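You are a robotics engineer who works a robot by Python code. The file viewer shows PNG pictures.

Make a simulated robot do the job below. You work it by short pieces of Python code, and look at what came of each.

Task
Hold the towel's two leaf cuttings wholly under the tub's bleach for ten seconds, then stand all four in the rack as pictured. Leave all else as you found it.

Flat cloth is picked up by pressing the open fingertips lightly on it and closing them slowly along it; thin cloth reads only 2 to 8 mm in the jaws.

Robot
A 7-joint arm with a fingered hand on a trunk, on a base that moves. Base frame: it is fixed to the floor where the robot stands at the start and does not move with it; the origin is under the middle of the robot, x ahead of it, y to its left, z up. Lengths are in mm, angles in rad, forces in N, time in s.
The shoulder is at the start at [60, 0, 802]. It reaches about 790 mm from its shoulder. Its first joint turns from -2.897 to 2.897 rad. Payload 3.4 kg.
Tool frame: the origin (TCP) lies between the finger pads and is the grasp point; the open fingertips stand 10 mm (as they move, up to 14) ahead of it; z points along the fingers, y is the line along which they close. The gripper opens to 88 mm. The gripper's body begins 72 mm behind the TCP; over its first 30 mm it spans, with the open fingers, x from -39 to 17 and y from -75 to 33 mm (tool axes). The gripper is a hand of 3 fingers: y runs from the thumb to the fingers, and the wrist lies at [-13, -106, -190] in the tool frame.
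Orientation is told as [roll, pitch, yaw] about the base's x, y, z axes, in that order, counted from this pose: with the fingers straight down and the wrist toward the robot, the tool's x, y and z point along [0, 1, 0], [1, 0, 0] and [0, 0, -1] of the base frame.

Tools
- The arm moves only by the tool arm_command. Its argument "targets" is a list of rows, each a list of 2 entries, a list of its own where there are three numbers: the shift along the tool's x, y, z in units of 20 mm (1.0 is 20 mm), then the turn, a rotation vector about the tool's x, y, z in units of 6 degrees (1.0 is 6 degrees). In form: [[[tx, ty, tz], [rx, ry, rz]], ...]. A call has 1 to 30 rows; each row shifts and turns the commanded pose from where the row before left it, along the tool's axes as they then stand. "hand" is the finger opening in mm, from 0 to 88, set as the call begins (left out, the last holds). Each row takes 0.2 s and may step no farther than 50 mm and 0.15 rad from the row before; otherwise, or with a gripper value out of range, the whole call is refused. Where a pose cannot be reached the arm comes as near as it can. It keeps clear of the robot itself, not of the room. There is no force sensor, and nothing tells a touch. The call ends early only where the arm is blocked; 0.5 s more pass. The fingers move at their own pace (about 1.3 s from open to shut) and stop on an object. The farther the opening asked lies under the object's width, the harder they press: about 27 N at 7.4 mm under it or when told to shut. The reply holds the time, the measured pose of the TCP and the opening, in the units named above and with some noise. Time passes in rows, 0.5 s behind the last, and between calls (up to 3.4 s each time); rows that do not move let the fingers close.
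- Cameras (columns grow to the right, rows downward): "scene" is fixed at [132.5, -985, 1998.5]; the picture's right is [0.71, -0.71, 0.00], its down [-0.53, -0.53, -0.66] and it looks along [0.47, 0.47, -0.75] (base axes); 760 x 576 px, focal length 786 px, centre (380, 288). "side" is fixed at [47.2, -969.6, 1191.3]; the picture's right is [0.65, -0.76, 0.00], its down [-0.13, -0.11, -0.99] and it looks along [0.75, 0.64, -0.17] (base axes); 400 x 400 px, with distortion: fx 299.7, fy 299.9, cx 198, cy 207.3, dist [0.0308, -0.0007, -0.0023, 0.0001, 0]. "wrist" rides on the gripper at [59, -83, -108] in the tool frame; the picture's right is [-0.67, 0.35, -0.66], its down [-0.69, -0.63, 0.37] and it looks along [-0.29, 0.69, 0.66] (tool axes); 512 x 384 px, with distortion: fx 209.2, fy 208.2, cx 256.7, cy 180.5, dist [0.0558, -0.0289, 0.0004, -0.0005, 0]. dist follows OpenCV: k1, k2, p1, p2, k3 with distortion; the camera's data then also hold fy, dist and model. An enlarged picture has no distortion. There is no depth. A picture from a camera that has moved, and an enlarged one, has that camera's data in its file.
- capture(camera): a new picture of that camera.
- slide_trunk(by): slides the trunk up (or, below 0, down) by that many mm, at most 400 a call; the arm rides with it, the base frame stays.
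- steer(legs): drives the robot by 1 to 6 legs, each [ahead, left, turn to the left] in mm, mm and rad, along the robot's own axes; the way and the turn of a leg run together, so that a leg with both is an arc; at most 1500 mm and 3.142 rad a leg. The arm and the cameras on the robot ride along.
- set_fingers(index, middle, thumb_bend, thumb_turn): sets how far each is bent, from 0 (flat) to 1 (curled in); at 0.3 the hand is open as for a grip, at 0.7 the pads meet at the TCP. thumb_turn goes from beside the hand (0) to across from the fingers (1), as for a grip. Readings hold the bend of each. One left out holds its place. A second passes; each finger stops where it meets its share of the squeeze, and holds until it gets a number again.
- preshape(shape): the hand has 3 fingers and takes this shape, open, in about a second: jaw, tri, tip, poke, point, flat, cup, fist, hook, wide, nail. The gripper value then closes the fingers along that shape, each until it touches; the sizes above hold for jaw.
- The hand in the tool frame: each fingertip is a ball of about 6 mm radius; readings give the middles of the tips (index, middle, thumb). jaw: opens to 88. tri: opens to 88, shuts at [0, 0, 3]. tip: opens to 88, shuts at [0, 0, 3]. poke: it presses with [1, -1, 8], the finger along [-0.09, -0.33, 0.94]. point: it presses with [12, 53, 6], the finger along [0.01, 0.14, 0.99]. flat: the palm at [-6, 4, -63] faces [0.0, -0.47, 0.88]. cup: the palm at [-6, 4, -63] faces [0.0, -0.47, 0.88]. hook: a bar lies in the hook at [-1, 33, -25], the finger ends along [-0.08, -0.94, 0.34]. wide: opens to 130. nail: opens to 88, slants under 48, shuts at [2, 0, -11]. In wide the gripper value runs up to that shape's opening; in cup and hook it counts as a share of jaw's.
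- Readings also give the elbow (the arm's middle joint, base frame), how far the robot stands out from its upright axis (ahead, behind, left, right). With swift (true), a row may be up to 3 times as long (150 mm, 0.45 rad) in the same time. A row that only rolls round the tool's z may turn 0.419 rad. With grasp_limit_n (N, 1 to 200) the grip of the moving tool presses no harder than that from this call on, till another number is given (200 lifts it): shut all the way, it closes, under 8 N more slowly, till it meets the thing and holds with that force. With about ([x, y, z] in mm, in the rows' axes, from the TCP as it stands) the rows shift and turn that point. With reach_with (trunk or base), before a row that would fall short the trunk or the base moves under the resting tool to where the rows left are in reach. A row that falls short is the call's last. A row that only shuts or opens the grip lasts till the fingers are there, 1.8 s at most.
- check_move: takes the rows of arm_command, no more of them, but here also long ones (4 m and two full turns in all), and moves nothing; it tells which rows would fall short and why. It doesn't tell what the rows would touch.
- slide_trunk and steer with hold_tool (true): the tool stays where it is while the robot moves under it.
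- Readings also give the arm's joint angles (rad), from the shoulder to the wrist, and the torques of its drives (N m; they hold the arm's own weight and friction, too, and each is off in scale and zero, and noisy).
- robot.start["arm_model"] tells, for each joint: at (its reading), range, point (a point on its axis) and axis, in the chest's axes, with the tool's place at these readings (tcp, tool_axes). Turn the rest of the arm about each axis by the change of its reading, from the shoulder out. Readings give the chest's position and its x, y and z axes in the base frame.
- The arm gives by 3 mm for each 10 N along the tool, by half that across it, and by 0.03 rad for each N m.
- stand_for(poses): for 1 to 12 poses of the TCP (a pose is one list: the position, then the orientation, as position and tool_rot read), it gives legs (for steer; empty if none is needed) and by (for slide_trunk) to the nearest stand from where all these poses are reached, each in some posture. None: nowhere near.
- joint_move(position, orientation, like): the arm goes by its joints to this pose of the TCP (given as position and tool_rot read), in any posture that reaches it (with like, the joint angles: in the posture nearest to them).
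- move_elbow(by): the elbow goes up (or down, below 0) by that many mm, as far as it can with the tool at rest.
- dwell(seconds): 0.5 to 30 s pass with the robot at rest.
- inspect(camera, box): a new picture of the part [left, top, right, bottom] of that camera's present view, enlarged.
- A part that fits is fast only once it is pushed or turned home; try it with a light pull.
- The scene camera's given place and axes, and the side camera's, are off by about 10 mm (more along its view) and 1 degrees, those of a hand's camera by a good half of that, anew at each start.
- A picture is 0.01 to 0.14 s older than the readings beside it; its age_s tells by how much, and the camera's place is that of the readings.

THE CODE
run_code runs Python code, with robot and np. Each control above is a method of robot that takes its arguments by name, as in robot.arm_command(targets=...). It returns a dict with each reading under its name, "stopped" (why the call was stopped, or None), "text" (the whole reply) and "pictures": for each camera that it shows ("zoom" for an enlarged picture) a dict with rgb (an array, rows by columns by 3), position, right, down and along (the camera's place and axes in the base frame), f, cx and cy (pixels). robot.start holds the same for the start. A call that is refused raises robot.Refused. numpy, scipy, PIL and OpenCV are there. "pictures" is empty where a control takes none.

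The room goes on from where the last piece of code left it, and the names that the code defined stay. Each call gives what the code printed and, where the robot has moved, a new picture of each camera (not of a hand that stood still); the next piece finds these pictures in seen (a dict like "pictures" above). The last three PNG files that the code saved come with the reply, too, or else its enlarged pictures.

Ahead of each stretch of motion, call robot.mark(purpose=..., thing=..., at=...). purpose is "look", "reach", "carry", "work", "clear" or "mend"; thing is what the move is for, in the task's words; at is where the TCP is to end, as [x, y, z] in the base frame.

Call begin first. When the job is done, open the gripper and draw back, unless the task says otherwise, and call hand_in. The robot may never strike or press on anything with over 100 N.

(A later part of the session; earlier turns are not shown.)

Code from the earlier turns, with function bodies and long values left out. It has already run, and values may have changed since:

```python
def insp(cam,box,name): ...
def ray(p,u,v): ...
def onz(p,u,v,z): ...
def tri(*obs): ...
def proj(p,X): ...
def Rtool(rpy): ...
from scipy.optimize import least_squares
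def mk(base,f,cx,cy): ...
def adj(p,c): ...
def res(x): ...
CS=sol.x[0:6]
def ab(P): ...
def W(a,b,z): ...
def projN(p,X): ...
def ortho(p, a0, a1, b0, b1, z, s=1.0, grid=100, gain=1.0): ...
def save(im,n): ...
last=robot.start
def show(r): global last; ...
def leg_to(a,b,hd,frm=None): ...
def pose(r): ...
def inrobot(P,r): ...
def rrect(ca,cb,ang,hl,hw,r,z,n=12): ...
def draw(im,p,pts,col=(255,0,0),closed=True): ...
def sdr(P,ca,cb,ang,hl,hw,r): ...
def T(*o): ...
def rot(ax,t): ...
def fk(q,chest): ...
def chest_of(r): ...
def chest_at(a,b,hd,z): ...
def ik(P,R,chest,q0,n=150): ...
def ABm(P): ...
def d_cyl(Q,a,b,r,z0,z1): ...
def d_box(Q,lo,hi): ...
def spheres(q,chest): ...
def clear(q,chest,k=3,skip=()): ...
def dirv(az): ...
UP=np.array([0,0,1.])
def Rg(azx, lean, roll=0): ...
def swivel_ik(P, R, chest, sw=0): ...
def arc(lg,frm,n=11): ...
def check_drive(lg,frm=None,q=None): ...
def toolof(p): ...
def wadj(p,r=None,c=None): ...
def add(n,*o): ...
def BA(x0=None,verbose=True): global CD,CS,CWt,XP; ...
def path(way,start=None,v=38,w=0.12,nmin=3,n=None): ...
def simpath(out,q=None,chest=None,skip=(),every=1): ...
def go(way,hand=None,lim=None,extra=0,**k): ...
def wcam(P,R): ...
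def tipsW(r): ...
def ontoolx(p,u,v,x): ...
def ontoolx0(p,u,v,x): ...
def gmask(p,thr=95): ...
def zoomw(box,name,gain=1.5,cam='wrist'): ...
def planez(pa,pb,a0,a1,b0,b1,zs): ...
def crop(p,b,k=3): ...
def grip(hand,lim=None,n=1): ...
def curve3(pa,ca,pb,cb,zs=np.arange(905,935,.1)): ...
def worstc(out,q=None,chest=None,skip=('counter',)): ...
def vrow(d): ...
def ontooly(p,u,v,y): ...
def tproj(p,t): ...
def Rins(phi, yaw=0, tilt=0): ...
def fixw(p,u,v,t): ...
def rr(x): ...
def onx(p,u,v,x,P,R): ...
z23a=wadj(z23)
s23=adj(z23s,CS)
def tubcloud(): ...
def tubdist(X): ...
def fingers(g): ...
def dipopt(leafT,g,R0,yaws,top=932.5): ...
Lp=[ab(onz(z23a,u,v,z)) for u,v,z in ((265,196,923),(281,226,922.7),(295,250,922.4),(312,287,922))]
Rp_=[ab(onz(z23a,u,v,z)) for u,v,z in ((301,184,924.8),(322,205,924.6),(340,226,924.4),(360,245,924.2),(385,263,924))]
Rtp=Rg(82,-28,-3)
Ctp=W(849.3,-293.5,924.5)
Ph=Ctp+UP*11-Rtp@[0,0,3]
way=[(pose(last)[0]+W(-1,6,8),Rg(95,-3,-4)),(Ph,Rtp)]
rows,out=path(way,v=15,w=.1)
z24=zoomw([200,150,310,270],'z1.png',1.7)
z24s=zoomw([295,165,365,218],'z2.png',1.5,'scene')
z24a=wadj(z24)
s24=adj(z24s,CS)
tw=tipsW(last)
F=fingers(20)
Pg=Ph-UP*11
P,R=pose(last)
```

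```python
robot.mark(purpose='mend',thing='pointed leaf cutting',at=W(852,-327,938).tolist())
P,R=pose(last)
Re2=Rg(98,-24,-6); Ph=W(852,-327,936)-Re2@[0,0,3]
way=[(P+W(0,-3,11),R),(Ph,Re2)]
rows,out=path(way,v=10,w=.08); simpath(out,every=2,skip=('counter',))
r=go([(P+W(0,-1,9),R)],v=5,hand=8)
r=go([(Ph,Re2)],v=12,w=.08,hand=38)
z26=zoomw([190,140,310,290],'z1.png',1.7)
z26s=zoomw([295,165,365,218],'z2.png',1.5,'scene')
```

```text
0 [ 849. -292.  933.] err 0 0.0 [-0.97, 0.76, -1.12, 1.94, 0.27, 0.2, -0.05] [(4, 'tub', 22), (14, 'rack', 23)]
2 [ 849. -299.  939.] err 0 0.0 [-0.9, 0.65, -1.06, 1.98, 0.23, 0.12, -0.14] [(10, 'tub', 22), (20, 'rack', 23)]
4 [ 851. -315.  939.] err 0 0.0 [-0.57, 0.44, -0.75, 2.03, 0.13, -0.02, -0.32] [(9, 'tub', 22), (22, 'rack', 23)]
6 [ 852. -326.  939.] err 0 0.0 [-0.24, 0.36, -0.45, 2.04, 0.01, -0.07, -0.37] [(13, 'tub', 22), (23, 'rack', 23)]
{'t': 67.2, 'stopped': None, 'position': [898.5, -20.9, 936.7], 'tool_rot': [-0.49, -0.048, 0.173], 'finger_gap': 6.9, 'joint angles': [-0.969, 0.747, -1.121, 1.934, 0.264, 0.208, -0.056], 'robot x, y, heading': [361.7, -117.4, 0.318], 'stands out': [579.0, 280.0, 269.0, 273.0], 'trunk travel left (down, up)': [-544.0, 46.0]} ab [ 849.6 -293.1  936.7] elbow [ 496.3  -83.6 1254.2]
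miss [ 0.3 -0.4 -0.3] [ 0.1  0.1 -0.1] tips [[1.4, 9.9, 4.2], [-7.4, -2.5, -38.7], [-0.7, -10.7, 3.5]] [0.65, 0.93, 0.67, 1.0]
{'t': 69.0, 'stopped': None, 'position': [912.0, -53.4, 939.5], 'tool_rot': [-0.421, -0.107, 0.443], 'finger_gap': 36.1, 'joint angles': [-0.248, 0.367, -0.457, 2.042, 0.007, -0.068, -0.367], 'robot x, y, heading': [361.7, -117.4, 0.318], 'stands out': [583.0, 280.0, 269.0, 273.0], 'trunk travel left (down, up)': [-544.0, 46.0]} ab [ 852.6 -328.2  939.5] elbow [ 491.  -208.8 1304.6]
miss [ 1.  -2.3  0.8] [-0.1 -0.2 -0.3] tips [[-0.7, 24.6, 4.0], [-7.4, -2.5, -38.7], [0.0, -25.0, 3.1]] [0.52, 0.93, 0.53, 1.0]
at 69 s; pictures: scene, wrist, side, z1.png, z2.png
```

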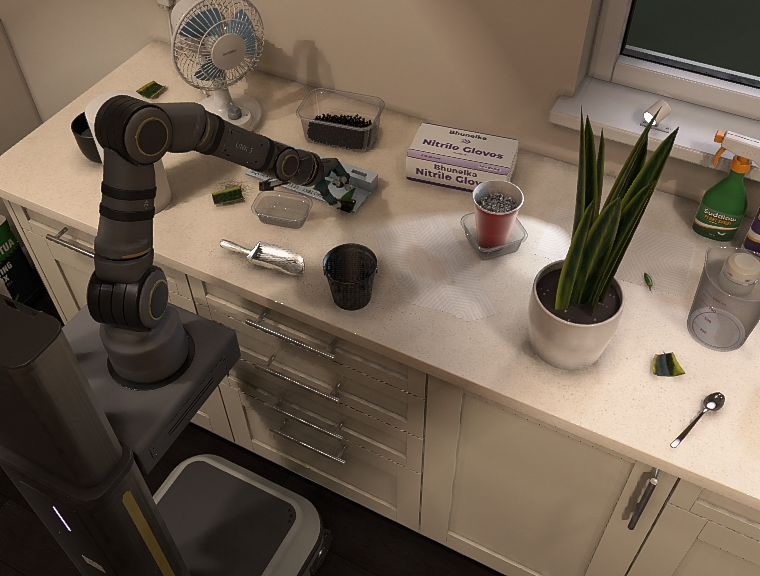

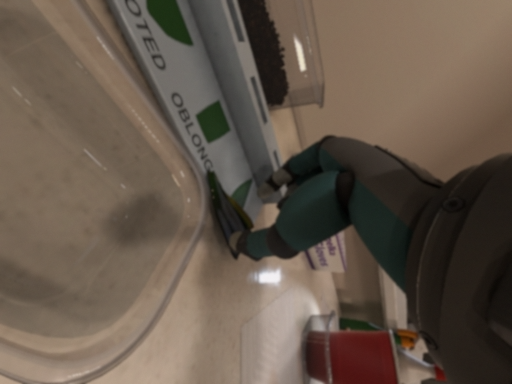

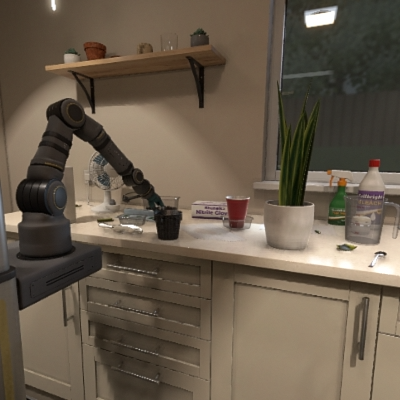

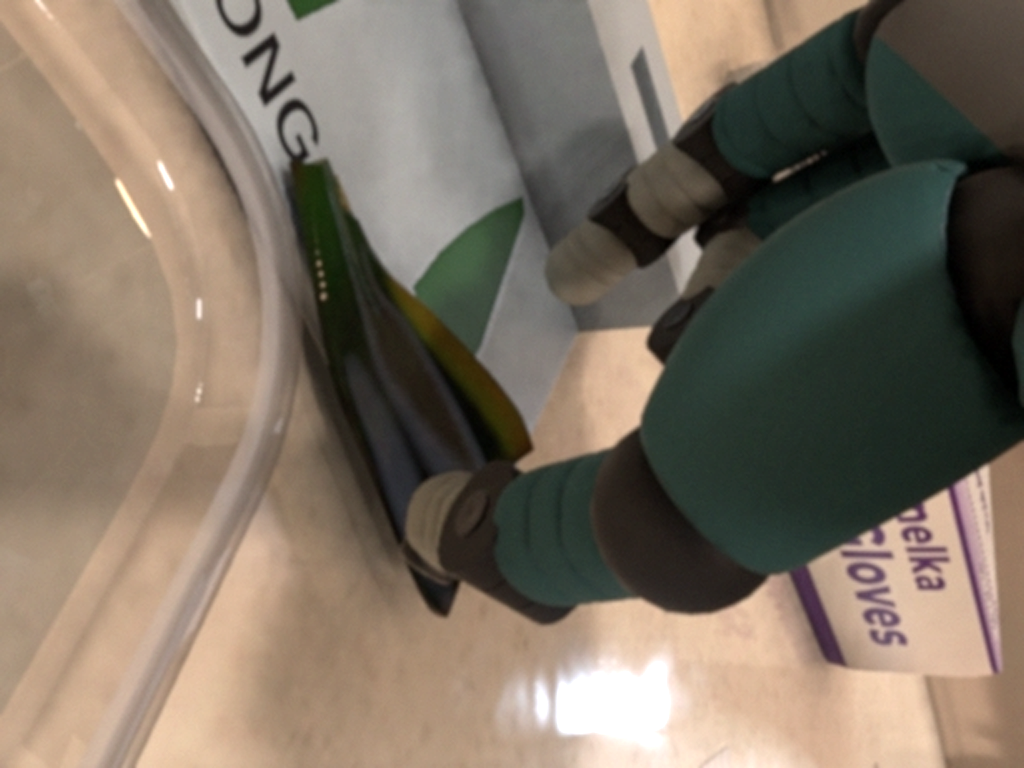

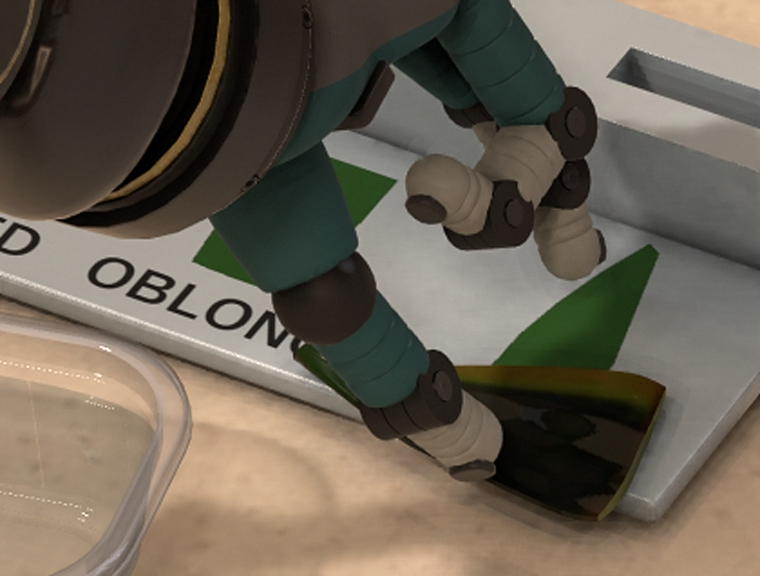

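```python
z26a=wadj(z26); s26=adj(z26s,CS); P,R=pose(last); tw=tipsW(last)
obs=dict(tipL=((291,166),(292,352)),bL=((445,617),(598,521)),bR=((533,450),(666,387)),idx=((577,272),(569,247)),th=((452,516),(468,441)),ptip=((523,196),(654,244)),pic=((296,21),(288,292)))
K={}
for n,(a,b) in obs.items(): K[n],e=tri((z26a,)+a,(s26,)+b); print(n,ab(K[n]),e)
print(ABm(tw),ab(toolof(z26)[0]),ab(fk(last['joint angles'],chest_of(last))[0]),ab(P))
RW=[(533,450),(515,405),(480,362),(440,322),(400,285),(375,255),(345,200)]; RS=[(666,387),(645,377),(600,370),(540,366),(460,366)]
LW=[(291,166),(305,250),(325,345),(350,410),(380,490),(400,545)]
for z in (923,925,927): print(z,np.array([ab(onz(z26a,u,v,z))[:2] for u,v in RW]).tolist()[:5],'|',np.array([ab(onz(s26,u,v,z))[:2] for u,v in RS]).round(1).tolist())
for z in (918,920,922): print(z,np.array([ab(onz(z26a,u,v,z))[:2] for u,v in LW]).round(1).tolist(),[ab(onz(s26,u,v,z))[:2].round(1).tolist() for u,v in ((598,521),(560,514),(495,486),(405,440),(355,405))])
```

```text
tipL [ 843.2 -285.   923.9] [1.0, 1.0]
bL [ 832.2 -357.9  921.6] [0.0, 0.0]
bR [ 865.  -354.3  926.8] [0.5, 0.5]
idx [ 877.7 -326.9  940.3] [0.8, 0.8]
th [ 828.3 -333.   934.4] [0.0, 0.0]
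ptip [ 908.1 -327.5  918.7] [0.1, 0.1]
pic [ 863.3 -271.9  918.7] [0.5, 0.5]
[[ 877.5 -327.1  938.8]
 [ 844.9 -320.   977.4]
 [ 828.4 -332.7  934. ]] [ 851.8 -328.2  939.8] [ 851.5 -327.8  938.8] [ 852.6 -328.2  939.5]
923 [[869.9541933297407, -359.0621838457525], [870.1345211305544, -348.763021179793], [865.3138996926457, -335.3820694052927], [859.392213385881, -322.7236419438474], [853.8055445171009, -311.7584544714447]] | [[869.3, -351.9], [869.9, -347.0], [867.7, -338.4], [863.5, -327.7], [856.6, -314.2]]
925 [[866.906018144458, -356.33787642138657], [867.0822037826159, -346.27528741066874], [862.3723129032089, -333.2016985524149], [856.5866488169124, -320.8340374912386], [851.1283067566098, -310.1207223860265]] | [[867.3, -353.0], [868.0, -348.1], [865.8, -339.6], [861.6, -328.9], [854.7, -315.4]]
927 [[863.8578429591753, -353.6135689970206], [864.0298864346773, -343.7875536415445], [859.4307261137723, -331.02132769953704], [853.7810842479438, -318.94443303862977], [848.4510689961186, -308.48299030060826]] | [[865.4, -354.2], [866.1, -349.3], [863.9, -340.8], [859.7, -330.1], [852.8, -316.7]]
918 [[848.9, -287.8], [844.0, -298.5], [839.1, -311.2], [837.8, -321.8], [835.9, -335.4], [834.4, -345.1]] [[835.6, -355.9], [834.0, -348.6], [835.2, -333.9], [838.5, -312.4], [842.7, -299.0]]
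920 [[846.4, -286.8], [841.6, -297.2], [836.9, -309.7], [835.6, -320.1], [833.7, -333.4], [832.3, -342.8]] [[833.8, -357.0], [832.2, -349.7], [833.3, -335.1], [836.7, -313.6], [840.8, -300.2]]
922 [[844.0, -285.8], [839.3, -296.0], [834.7, -308.1], [833.4, -318.3], [831.6, -331.3], [830.2, -340.6]] [[831.9, -358.1], [830.3, -350.9], [831.5, -336.3], [834.8, -314.8], [839.0, -301.5]]
at 69 s; pictures: none, as the robot has not moved
```

```python
P,R=pose(last); Pm=np.mean([P,toolof(z26)[0],fk(last['joint angles'],chest_of(last))[0]],0)
R2=rot(dirv(98),np.radians(2))@R
robot.mark(purpose='reach',thing='pointed leaf cutting',at=(P+W(-6.3,-0.5,-13.4)).tolist())
r=go([(P+W(-6.3,-0.5,-5),R2),(P+W(-6.3,-0.5,-13.4),R2)],v=4)
z27=zoomw([190,140,310,290],'z3.png',1.7)
z27s=zoomw([295,165,365,218],'z2.png',1.5,'scene')
```

```text
{'t': 70.4, 'stopped': None, 'position': [903.1, -54.9, 926.9], 'tool_rot': [-0.418, -0.068, 0.444], 'finger_gap': 36.1, 'joint angles': [-0.25, 0.387, -0.456, 2.049, 0.007, -0.058, -0.367], 'robot x, y, heading': [361.7, -117.4, 0.318], 'stands out': [576.0, 280.0, 269.0, 273.0], 'trunk travel left (down, up)': [-544.0, 46.0]} ab [ 843.7 -326.9  926.9] elbow [ 493.6 -204.  1301.9]
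miss [-2.6  1.8  0.8] [0.1 0.3 0.1] tips [[-0.7, 24.6, 4.0], [-7.4, -2.5, -38.7], [0.0, -25.0, 3.1]] [0.52, 0.93, 0.53, 1.0]
at 70 s; pictures: scene, wrist, side, z3.png, z2.png
```

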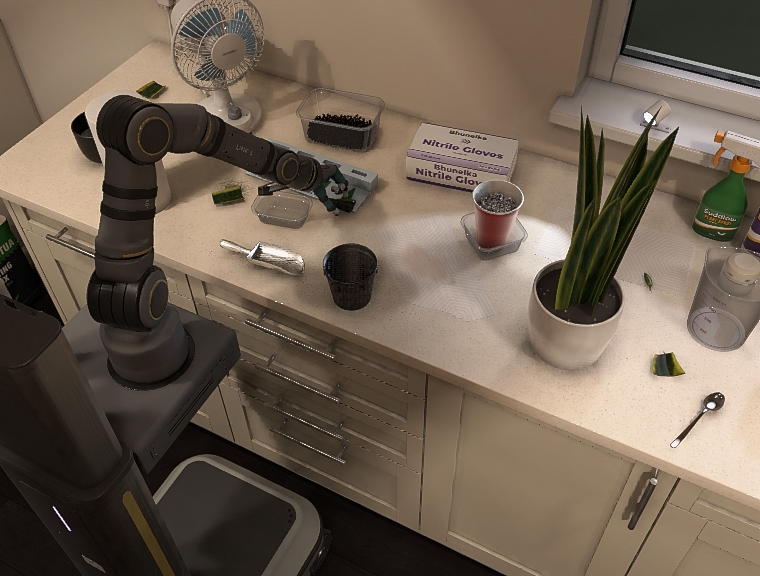

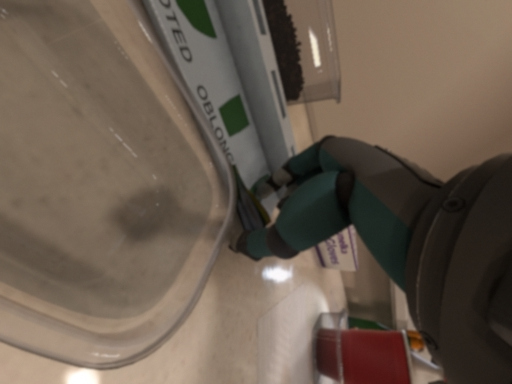

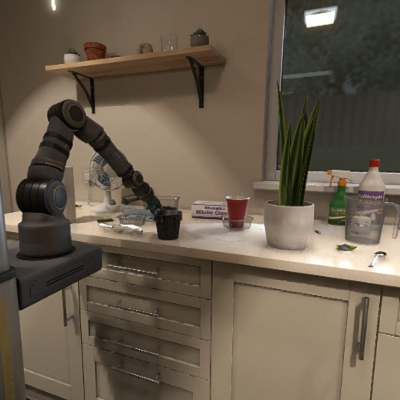

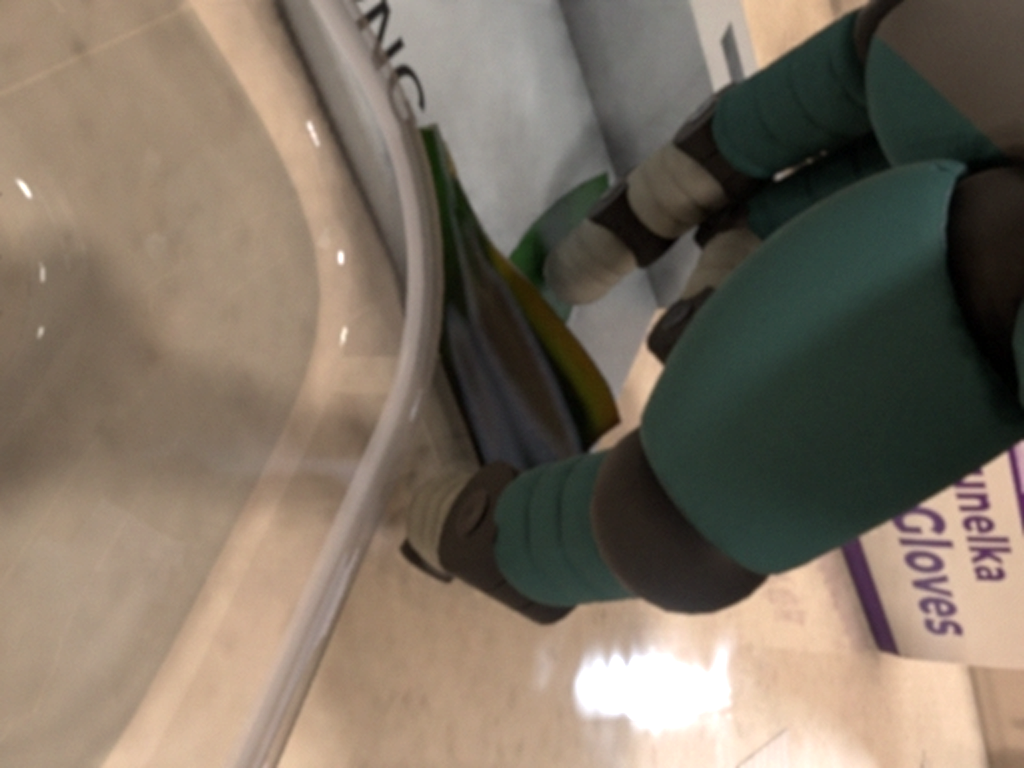

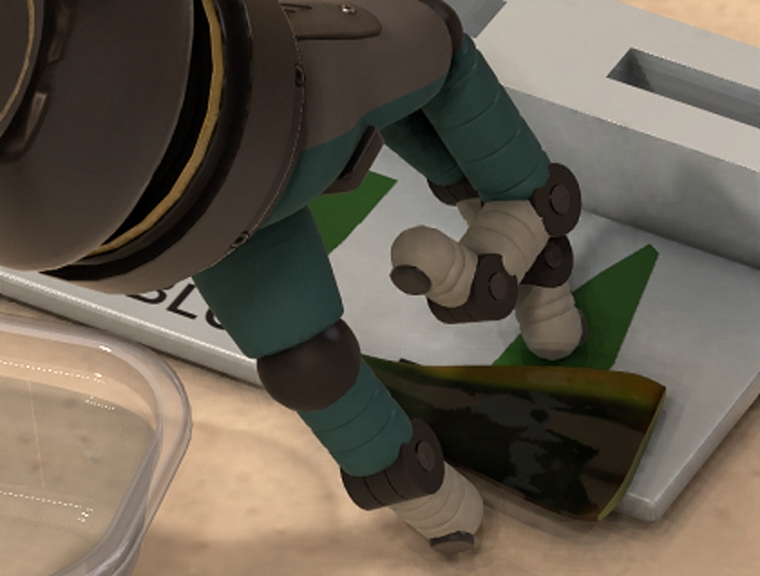

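```python
z27a=wadj(z27); s27=adj(z27s,CS)
for n,(a,b) in dict(bR=((621,420),(666,387)),idx=((577,272),(551,327)),th=((452,516),(449,516)),ptip=((608,173),(654,244))).items():
    X,e=tri((z27a,)+a,(s27,)+b); print(n,ab(X),e)
print(ABm(tipsW(last)),ab(toolof(z27)[0]),ab(fk(last['joint angles'],chest_of(last))[0]))
```

```text
bR [ 866.2 -353.7  926.6] [0.4, 0.4]
idx [ 871.4 -325.8  925.7] [0.0, 0.0]
th [ 821.9 -332.   921.5] [0.7, 0.7]
ptip [ 908.6 -327.1  918.9] [0.4, 0.4]
[[ 868.5 -325.8  925.2]
 [ 837.4 -318.7  965. ]
 [ 819.3 -331.5  922.4]] [ 845.3 -326.3  927.1] [ 844.7 -326.8  926.1]
at 70 s; pictures: none, as the robot has not moved
```

```python
r=grip(0,2,n=1)
z28=zoomw([190,140,310,290],'z3.png',1.7)
z28s=zoomw([295,165,365,218],'z2.png',1.5,'scene')
```

```text
{'t': 71.7, 'stopped': None, 'position': [903.5, -54.5, 927.3], 'tool_rot': [-0.42, -0.071, 0.445], 'finger_gap': 23.4, 'joint angles': [-0.25, 0.387, -0.456, 2.049, 0.007, -0.061, -0.367], 'robot x, y, heading': [361.7, -117.4, 0.318], 'stands out': [573.0, 280.0, 269.0, 273.0], 'trunk travel left (down, up)': [-544.0, 46.0]} ab [ 844.2 -326.6  927.3] elbow [ 493.6 -204.  1301.9]
[[-0.1, 18.0, 3.9], [-7.0, -2.9, -42.1], [-0.1, -18.3, 1.4]] [0.58, 0.95, 0.6, 1.0] [[ 862.4 -325.8  925.1]
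 [ 836.9 -316.7  968.3]
 [ 826.3 -329.7  924.8]]
at 72 s; pictures: scene, wrist, side, z3.png, z2.png
```

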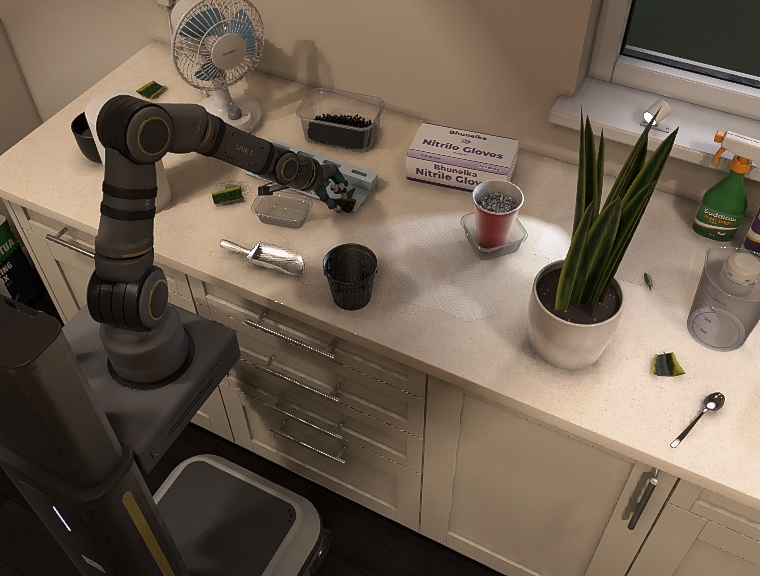

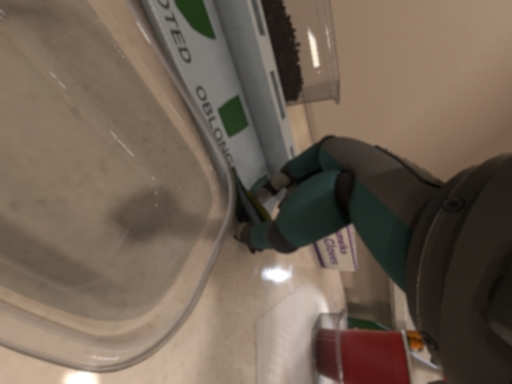

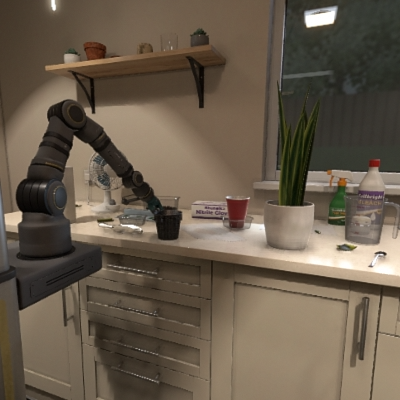

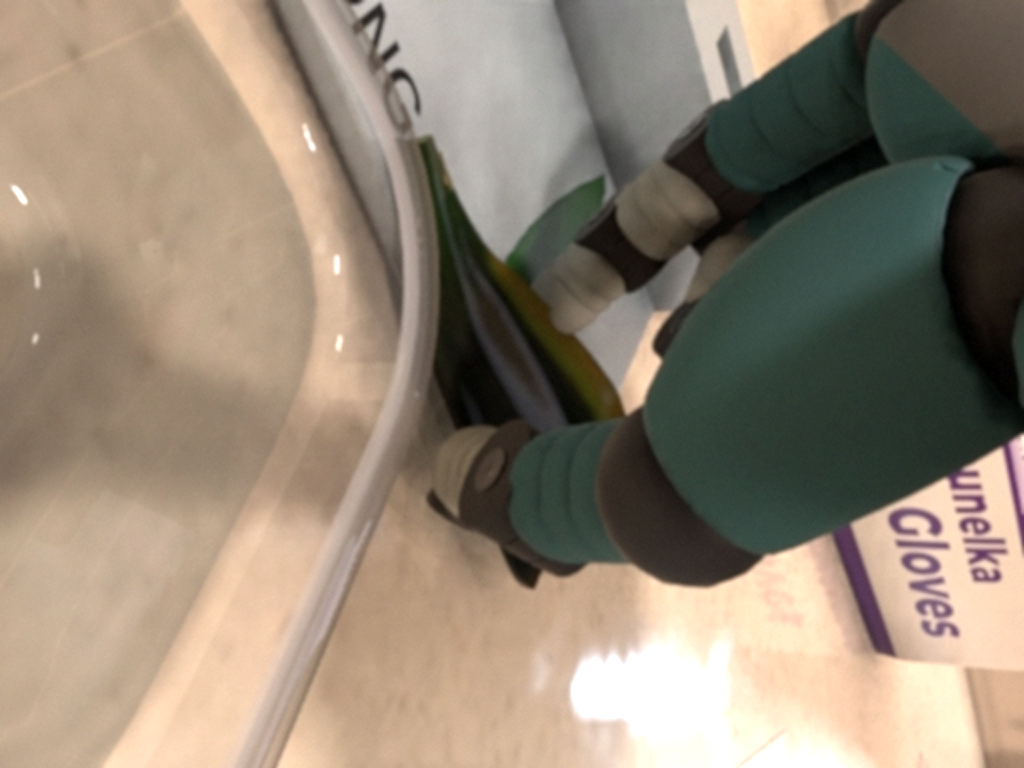

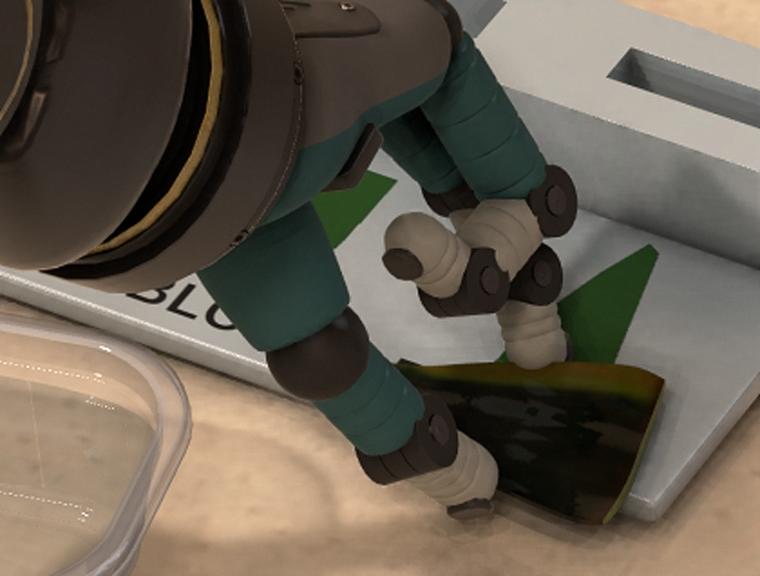

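```python
robot.mark(purpose='carry',thing='pointed leaf cutting',at=W(767,-239,932).tolist())
P,R=pose(last)
r=go([(P+W(2,0,8),R)],v=2.5)
z29=zoomw([190,140,310,290],'z3.png',1.7)
z29s=zoomw([295,165,365,218],'z2.png',1.5,'scene')
```

```text
{'t': 73.4, 'stopped': None, 'position': [906.3, -53.3, 931.7], 'tool_rot': [-0.418, -0.066, 0.444], 'finger_gap': 0.3, 'joint angles': [-0.255, 0.379, -0.463, 2.035, 0.005, -0.035, -0.368], 'robot x, y, heading': [361.7, -117.4, 0.318], 'stands out': [572.0, 280.0, 269.0, 273.0], 'trunk travel left (down, up)': [-544.0, 46.0]} ab [ 847.2 -326.3  931.7] elbow [ 492.5 -201.4 1301.6]
miss [ 1.   0.3 -3.6] [-0.   0.3 -0. ] tips [[0.8, 6.6, 4.4], [-7.2, -3.4, -39.0], [0.4, -8.1, 2.8]] [0.67, 0.93, 0.69, 1.0]
at 73 s; pictures: scene, wrist, side, z3.png, z2.png
```

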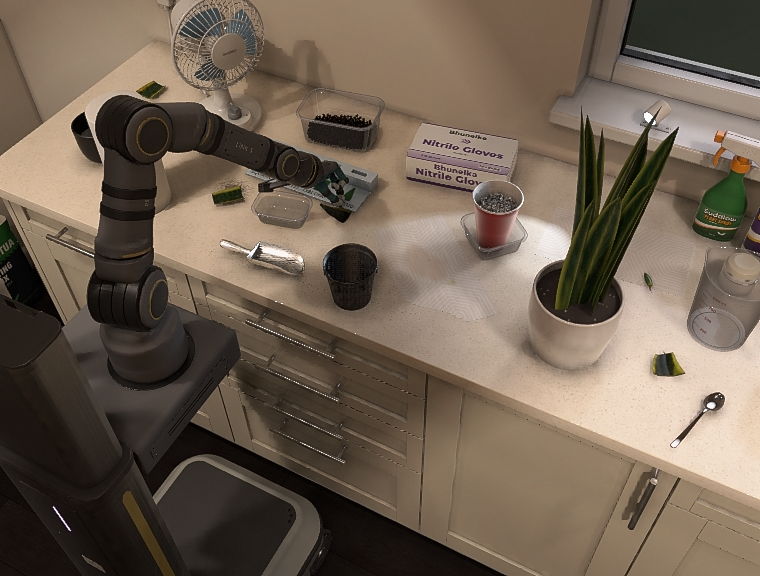

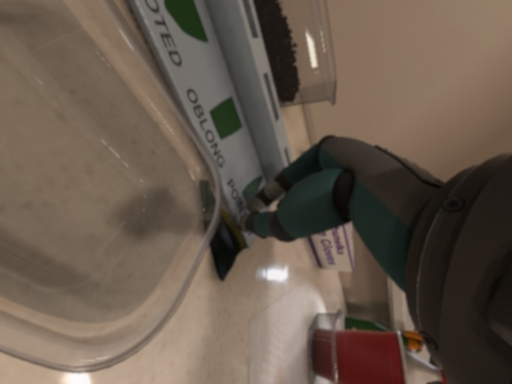

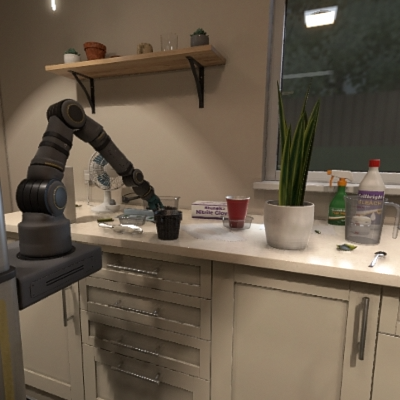

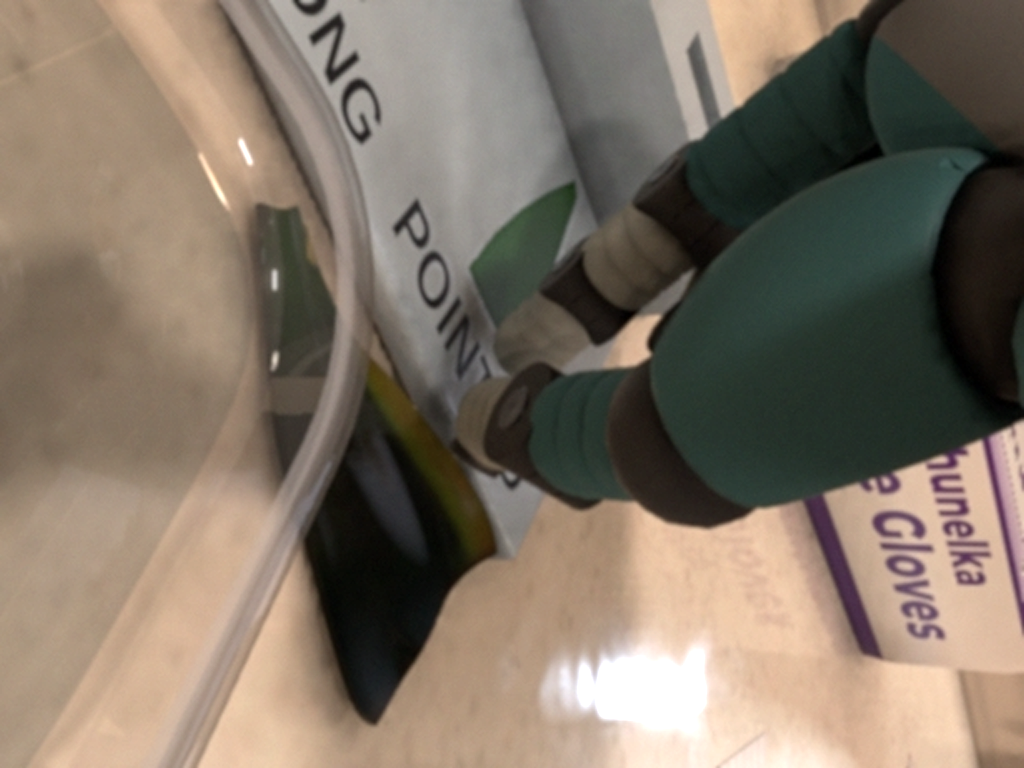

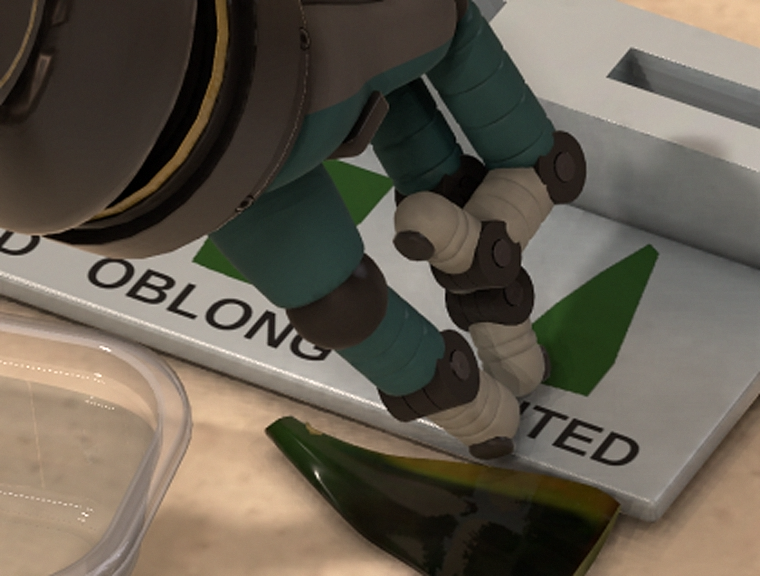

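```python
z30s=zoomw([290,175,370,236],'z2.png',1.5,'scene'); s30=adj(z30s,CS); z29a=wadj(z29)
I=ortho(s30,770,880,-400,-250,915,7,grid=10,gain=1.5); save(I,'o1.png')
print([ab(onz(z29a,u,v,z)) for u,v,z in ((256,207,914.7),(298,207,916.5),(375,724,913),(496,553,918.5))])
```

```text
[array([ 830.1, -285.8,  914.7]), array([ 835.1, -289.1,  916.5]), array([ 808.2, -357.2,  913. ]), array([ 840.2, -357.9,  918.5])]
at 73 s; pictures: z2.png, o1.png
```

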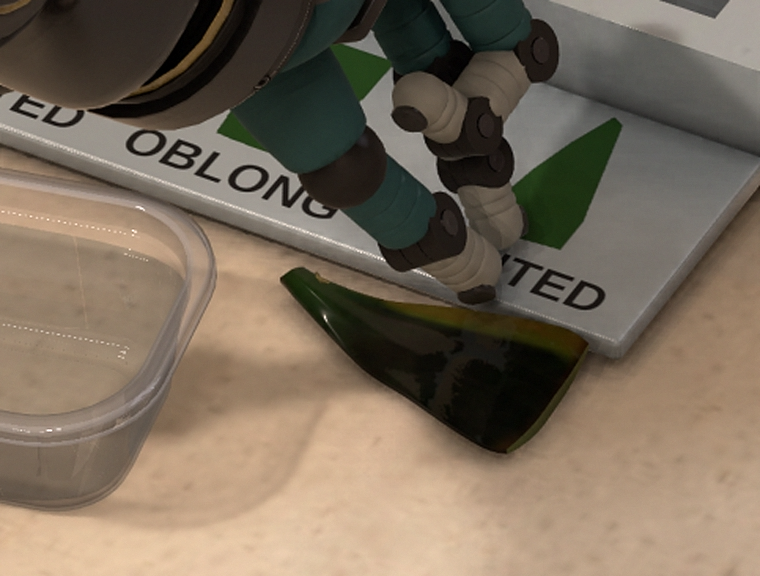

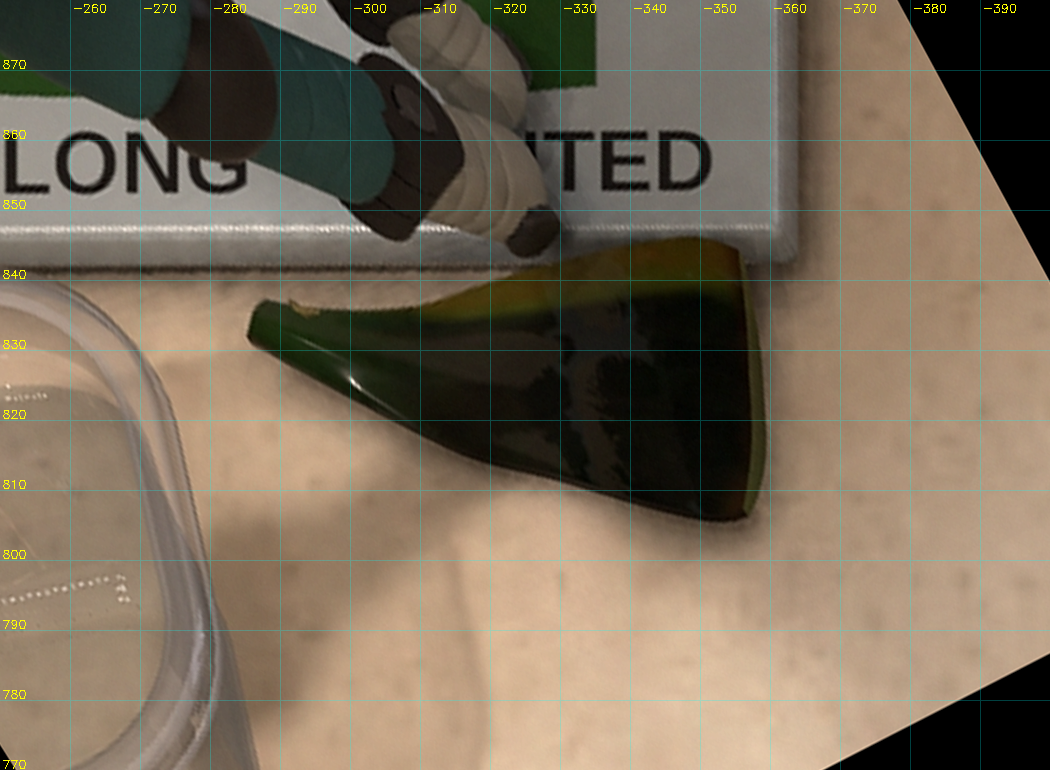

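```python
Rj=Rg(182.8,-4); Pj=W(828.6,-322,919.5)
way=[(W(842,-326,962),Rg(120,-18,-3)),(Pj+UP*32,Rj)]
rows,out=path(way,v=20); simpath(out,every=3,skip=('counter',))
robot.mark(purpose='reach',thing='pointed leaf cutting',at=Pj.tolist())
r=go(way,v=20,hand=60)
r=show(robot.preshape(shape='jaw')); print(r['fingertips'])
r=go([(Pj+UP*12,Rj)],v=7,hand=79,extra=1)
z31=zoomw([190,140,310,300],'z3.png',1.7)
z31s=zoomw([290,175,370,236],'z2.png',1.5,'scene')
```

```text
0 [ 847. -326.  937.] err 0 0.0 [-0.07, 0.34, -0.28, 2.03, -0.06, -0.02, -0.39] [(15, 'tub', 22), (22, 'rack', 23)]
3 [ 842. -326.  962.] err 0 0.0 [1.19, 0.48, 0.99, 1.96, -0.16, 0.22, -0.86] [(46, 'tub', 22), (50, 'rack', 23)]
6 [ 837. -325.  962.] err 0 0.0 [1.31, 0.77, 1.18, 1.76, -0.24, 0.59, -1.2] [(56, 'tub', 22), (58, 'rack', 23)]
9 [ 833. -324.  959.] err 0 0.0 [1.21, 0.97, 1.2, 1.49, -0.29, 1.0, -1.47] [(42, 'tub', 23), (69, 'rack', 23)]
12 [ 829. -322.  953.] err 0 0.0 [1.04, 1.11, 1.18, 1.21, -0.34, 1.36, -1.69] [(28, 'tub', 23), (81, 'blackpot', 19)]
13 [ 829. -322.  952.] err 0 0.0 [1.01, 1.13, 1.18, 1.17, -0.35, 1.4, -1.72] [(26, 'tub', 23), (82, 'blackpot', 19)]
{'t': 76.9, 'stopped': None, 'position': [886.9, -56.9, 952.2], 'tool_rot': [-0.071, 0.002, 1.93], 'finger_gap': 59.0, 'joint angles': [0.984, 1.061, 1.075, 1.173, -0.241, 1.391, -1.773], 'robot x, y, heading': [361.7, -117.4, 0.318], 'stands out': [565.0, 280.0, 269.0, 273.0], 'trunk travel left (down, up)': [-544.0, 46.0]} ab [ 827.6 -323.9  952.2] elbow [ 524.2 -400.2 1185.9]
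miss [-1.  -1.9  0.7] [-0.1 -0.1  0.1] tips [[-0.1, 36.2, 2.9], [-7.2, -3.4, -39.0], [0.1, -37.5, 2.1]] [0.42, 0.93, 0.44, 1.0]
{'t': 77.8, 'stopped': None, 'position': [886.9, -57.0, 952.2], 'tool_rot': [-0.071, 0.002, 1.93], 'finger_gap': 81.6, 'joint angles': [0.986, 1.061, 1.075, 1.175, -0.241, 1.391, -1.773], 'robot x, y, heading': [361.7, -117.4, 0.318], 'stands out': [565.0, 280.0, 269.0, 273.0], 'trunk travel left (down, up)': [-544.0, 46.0]} ab [ 827.6 -323.9  952.2] elbow [ 523.  -402.5 1182. ]
[[5.0, 48.9, 2.0], [-8.8, 45.0, 4.6], [0.0, -50.3, 0.7]]
{'t': 79.5, 'stopped': None, 'position': [887.7, -54.1, 931.4], 'tool_rot': [-0.071, 0.002, 1.93], 'finger_gap': 77.8, 'joint angles': [0.977, 1.091, 1.054, 1.189, -0.253, 1.351, -1.789], 'robot x, y, heading': [361.7, -117.4, 0.318], 'stands out': [567.0, 280.0, 269.0, 273.0], 'trunk travel left (down, up)': [-544.0, 46.0]} ab [ 829.2 -321.4  931.4] elbow [ 524.2 -404.2 1176.5]
miss [ 0.6  0.6 -0.1] [-0.1 -0.1  0.1] tips [[4.4, 45.0, 3.1], [-9.6, 45.8, 3.6], [0.2, -46.2, 2.2]] [0.34, 0.34, 0.35, 0.98]
at 80 s; pictures: scene, wrist, side, z3.png, z2.png
```

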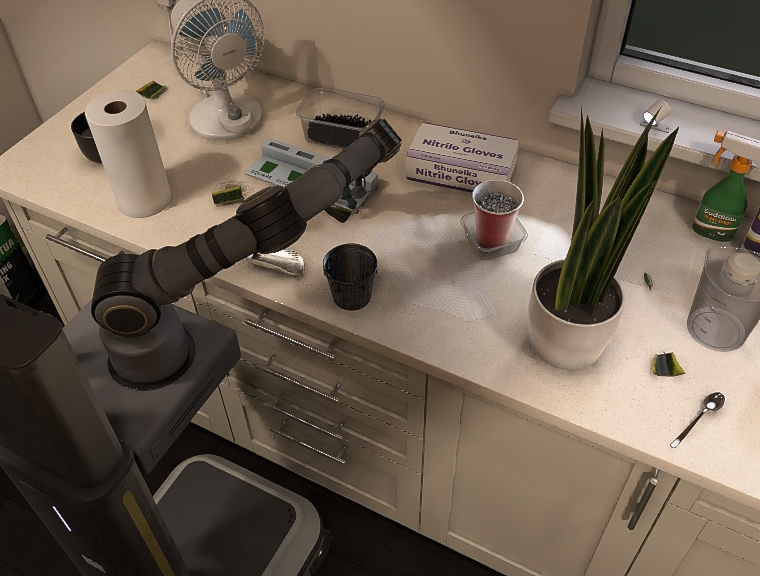

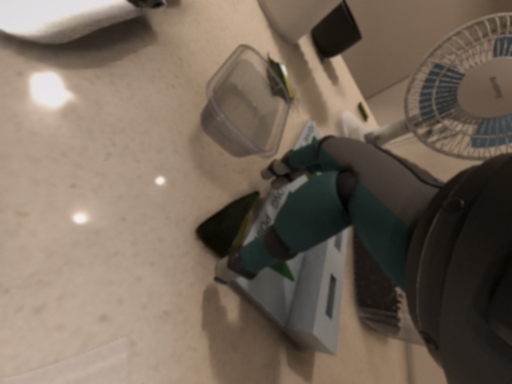

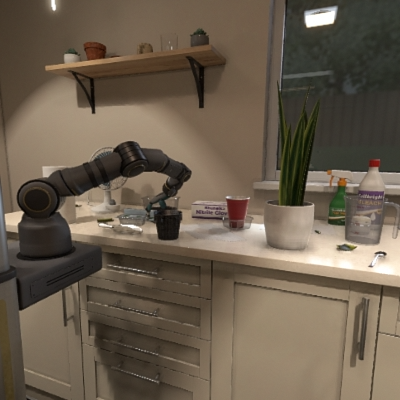

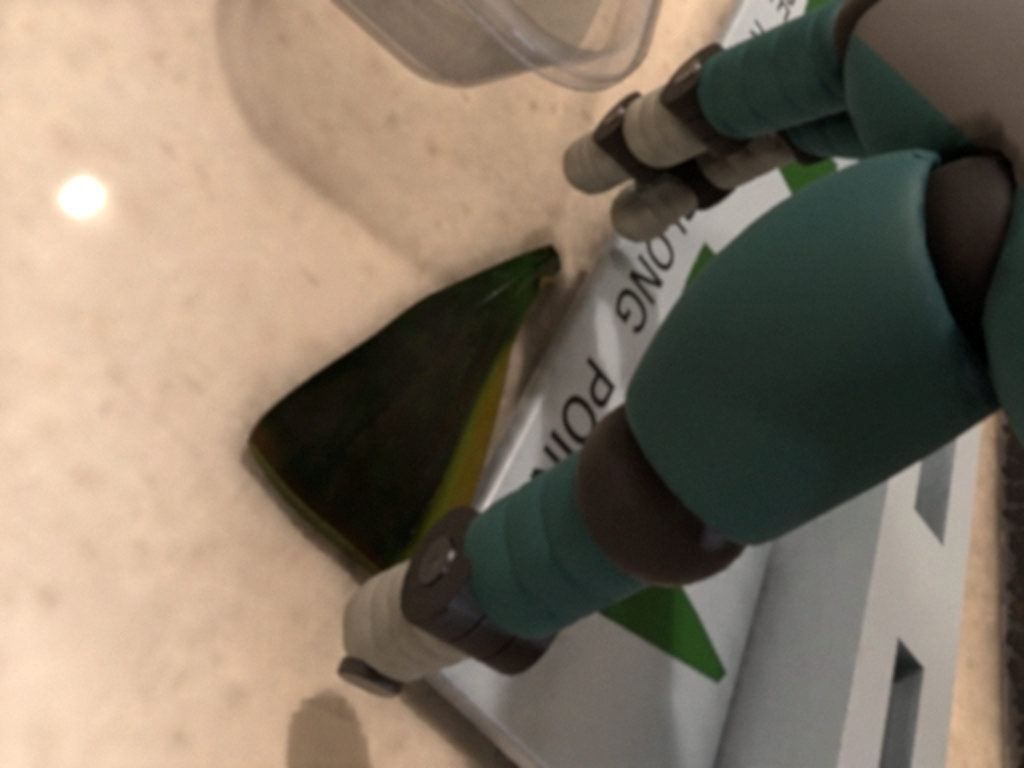

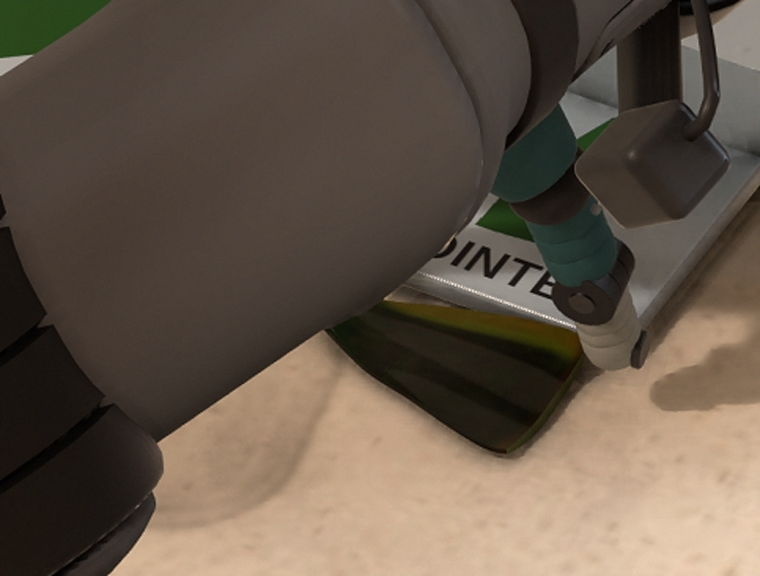

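```python
z31a=wadj(z31); s31=adj(z31s,CS); P,R=pose(last)
def Pbest(p=None,r=None):
    r=r or last; L=[pose(r)[0],fk(r['joint angles'],chest_of(r))[0]]
    if p is not None: L.append(toolof(p)[0])
    return np.mean(L,0)
print('tipL',T((z31a,551,245),(s30,279,280)),'tipR',T((z31a,561,268),(s30,299,266)),'bL',T((z31a,249,441),(s30,507,453)),'ptip',T((z31a,722,680),(s30,620,119)),'thumb',T((z31a,385,632),(s31,608,342)))
print('tipL',T((z31a,551,245),(z29a,256,207)),'tipR',T((z31a,561,268),(z29a,298,207)))
Pc,Rc_=toolof(z31); print(ab(Pc),ab(P),ab(Pbest(z31)),ABm(Pc+np.array(last['fingertips'])@Rc_.T))
print([tproj(z31,t) for t in last['fingertips']])
BW=[(249,441),(275,480),(310,520),(350,553),(378,574)]; BS=[(507,453),(530,430),(555,398),(575,365),(588,344)]
print(curve3(z31a,BW,s30,BS,np.arange(905,925,.1)))
```

```text
tipL (array([ 833.1, -284.1,  913.9]), [0.7, 0.7]) tipR (array([ 837.3, -286.9,  915.3]), [0.3, 0.3]) bL (array([ 809.6, -354.4,  911.7]), [0.4, 0.4]) ptip (array([ 904.1, -330.2,  922.6]), [0.1, 0.1]) thumb (array([ 834.3, -367.2,  928.4]), [0.7, 0.7])
tipL (array([ 831.6, -285.7,  915.1]), [1.4, 1.4]) tipR (array([ 835.8, -288.9,  916.9]), [0.8, 0.8])
[ 830.4 -321.8  933. ] [ 829.2 -321.4  931.4] [ 829.7 -321.7  932.2] [[ 824.1 -277.1  929.5]
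 [ 838.1 -275.6  930. ]
 [ 832.5 -368.   930.9]]
[array([590.4, 164.5]), array([637.5, 213.4]), array([386.5, 622.9])]
[[ 809.6 -353.9  911.6    3.8]
 [ 816.5 -355.1  910.9    0. ]
 [ 821.7 -358.9  917.6    0. ]
 [ 827.5 -360.4  921.8    0. ]
 [ 832.9 -359.8  921.8    0. ]]
at 80 s; pictures: none, as the robot has not moved
```

```python
def refine(p,marks):
    # returns shift of the hand (base frame) that best fits known marks, and the corrected camera
    pa=wadj(p)
    def f(x):
        q=dict(pa,position=pa['position']+x); return np.r_[np.concatenate([(proj(q,X)-[u,v])/p['f']*np.linalg.norm(X-q['position'])/0.4 for X,u,v in marks]),x/1.2]
    s=least_squares(f,np.zeros(3)); print('shift',ab(s.x),'res',(s.fun[:-3]*.4).round(1)); return s.x,dict(pa,position=pa['position']+s.x)
PT=W(908.2,-327.4,918.7)
for n in ('s4a','s4d','s3d','s3a'): print(n,proj(z31a,XP[n]))
print(proj(z31a,PT))
dx,z31c=refine(z31,[(PT,722,680),(XP['s4a'],898,638),(XP['s3d'],917,508)])
print([ab(onz(z31c,u,v,z)) for u,v,z in ((551,245,914.7),(561,268,916.5),(249,441,913))],[ab(onz(s30,u,v,z)) for u,v,z in ((279,280,914.7),(299,266,916.5),(507,453,913))])
print(ABm(Pc+dx+np.array(last['fingertips'])@Rc_.T))
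```

```text
s4a [896.3 637.5]
s4d [865.1 827.9]
s3d [909.6 509.2]
s3a [932.5 367.6]
[721.5 680.3]
shift [ 0.4  0.3 -1. ] res [ 0.5  0.1  0.4 -0.1 -0.9  0.1]
[array([ 833.3, -284.7,  914.7]), array([ 836.7, -288.5,  916.5]), array([ 809.3, -354.8,  913. ])] [array([ 831.6, -285.2,  914.7]), array([ 835.8, -287.9,  916.5]), array([ 808.3, -355.7,  913. ])]
[[ 824.6 -276.8  928.5]
 [ 838.5 -275.3  929. ]
 [ 833.  -367.7  929.9]]
at 80 s; pictures: none, as the robot has not moved
```

```python
P,R=pose(last); R2=rot(UP,np.radians(1.0))@R@rot([1,0,0],np.radians(-0.5))
print(ABm(P+W(-0.9,0,-12.3)+np.array(last['fingertips'])@R2.T)-ABm(tipsW(last)))
r=go([(P+W(-0.9,0,-4),R2),(P+W(-0.9,0,-12.3),R2)],v=4)
r=grip(0,3,n=3)
z32=zoomw([190,140,310,300],'z3.png',1.7)
z32s=zoomw([290,175,370,236],'z2.png',1.5,'scene')
```

```text
[[ -1.7  -0.1 -11.9]
 [ -1.7   0.2 -11.9]
 [ -0.1   0.1 -12.7]]
{'t': 81.0, 'stopped': None, 'position': [886.9, -54.2, 920.2], 'tool_rot': [-0.077, -0.01, 1.951], 'finger_gap': 77.8, 'joint angles': [0.976, 1.121, 1.047, 1.183, -0.257, 1.346, -1.82], 'robot x, y, heading': [361.7, -117.4, 0.318], 'stands out': [568.0, 280.0, 269.0, 273.0], 'trunk travel left (down, up)': [-544.0, 46.0]} ab [ 828.4 -321.3  920.2] elbow [ 526.9 -407.4 1167.7]
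miss [0.1 0.1 1.1] [ 0.3 -0.2  0.2] tips [[4.4, 45.0, 3.1], [-9.6, 45.8, 3.6], [0.2, -46.2, 2.2]] [0.34, 0.34, 0.35, 0.98]
{'t': 82.9, 'stopped': None, 'position': [886.4, -54.4, 920.7], 'tool_rot': [-0.077, -0.01, 1.951], 'finger_gap': 56.2, 'joint angles': [0.977, 1.121, 1.047, 1.187, -0.257, 1.346, -1.82], 'robot x, y, heading': [361.7, -117.4, 0.318], 'stands out': [568.0, 280.0, 269.0, 273.0], 'trunk travel left (down, up)': [-544.0, 46.0]} ab [ 827.9 -321.3  920.7] elbow [ 530.3 -406.3 1169.2]
[[5.2, 24.7, 3.9], [-8.9, 38.2, 2.8], [0.7, -38.9, 1.6]] [0.52, 0.4, 0.43, 0.99] [[ 821.3 -297.   916.7]
 [ 834.2 -282.6  919. ]
 [ 830.1 -360.1  918.7]]
at 83 s; pictures: scene, wrist, side, z3.png, z2.png
```

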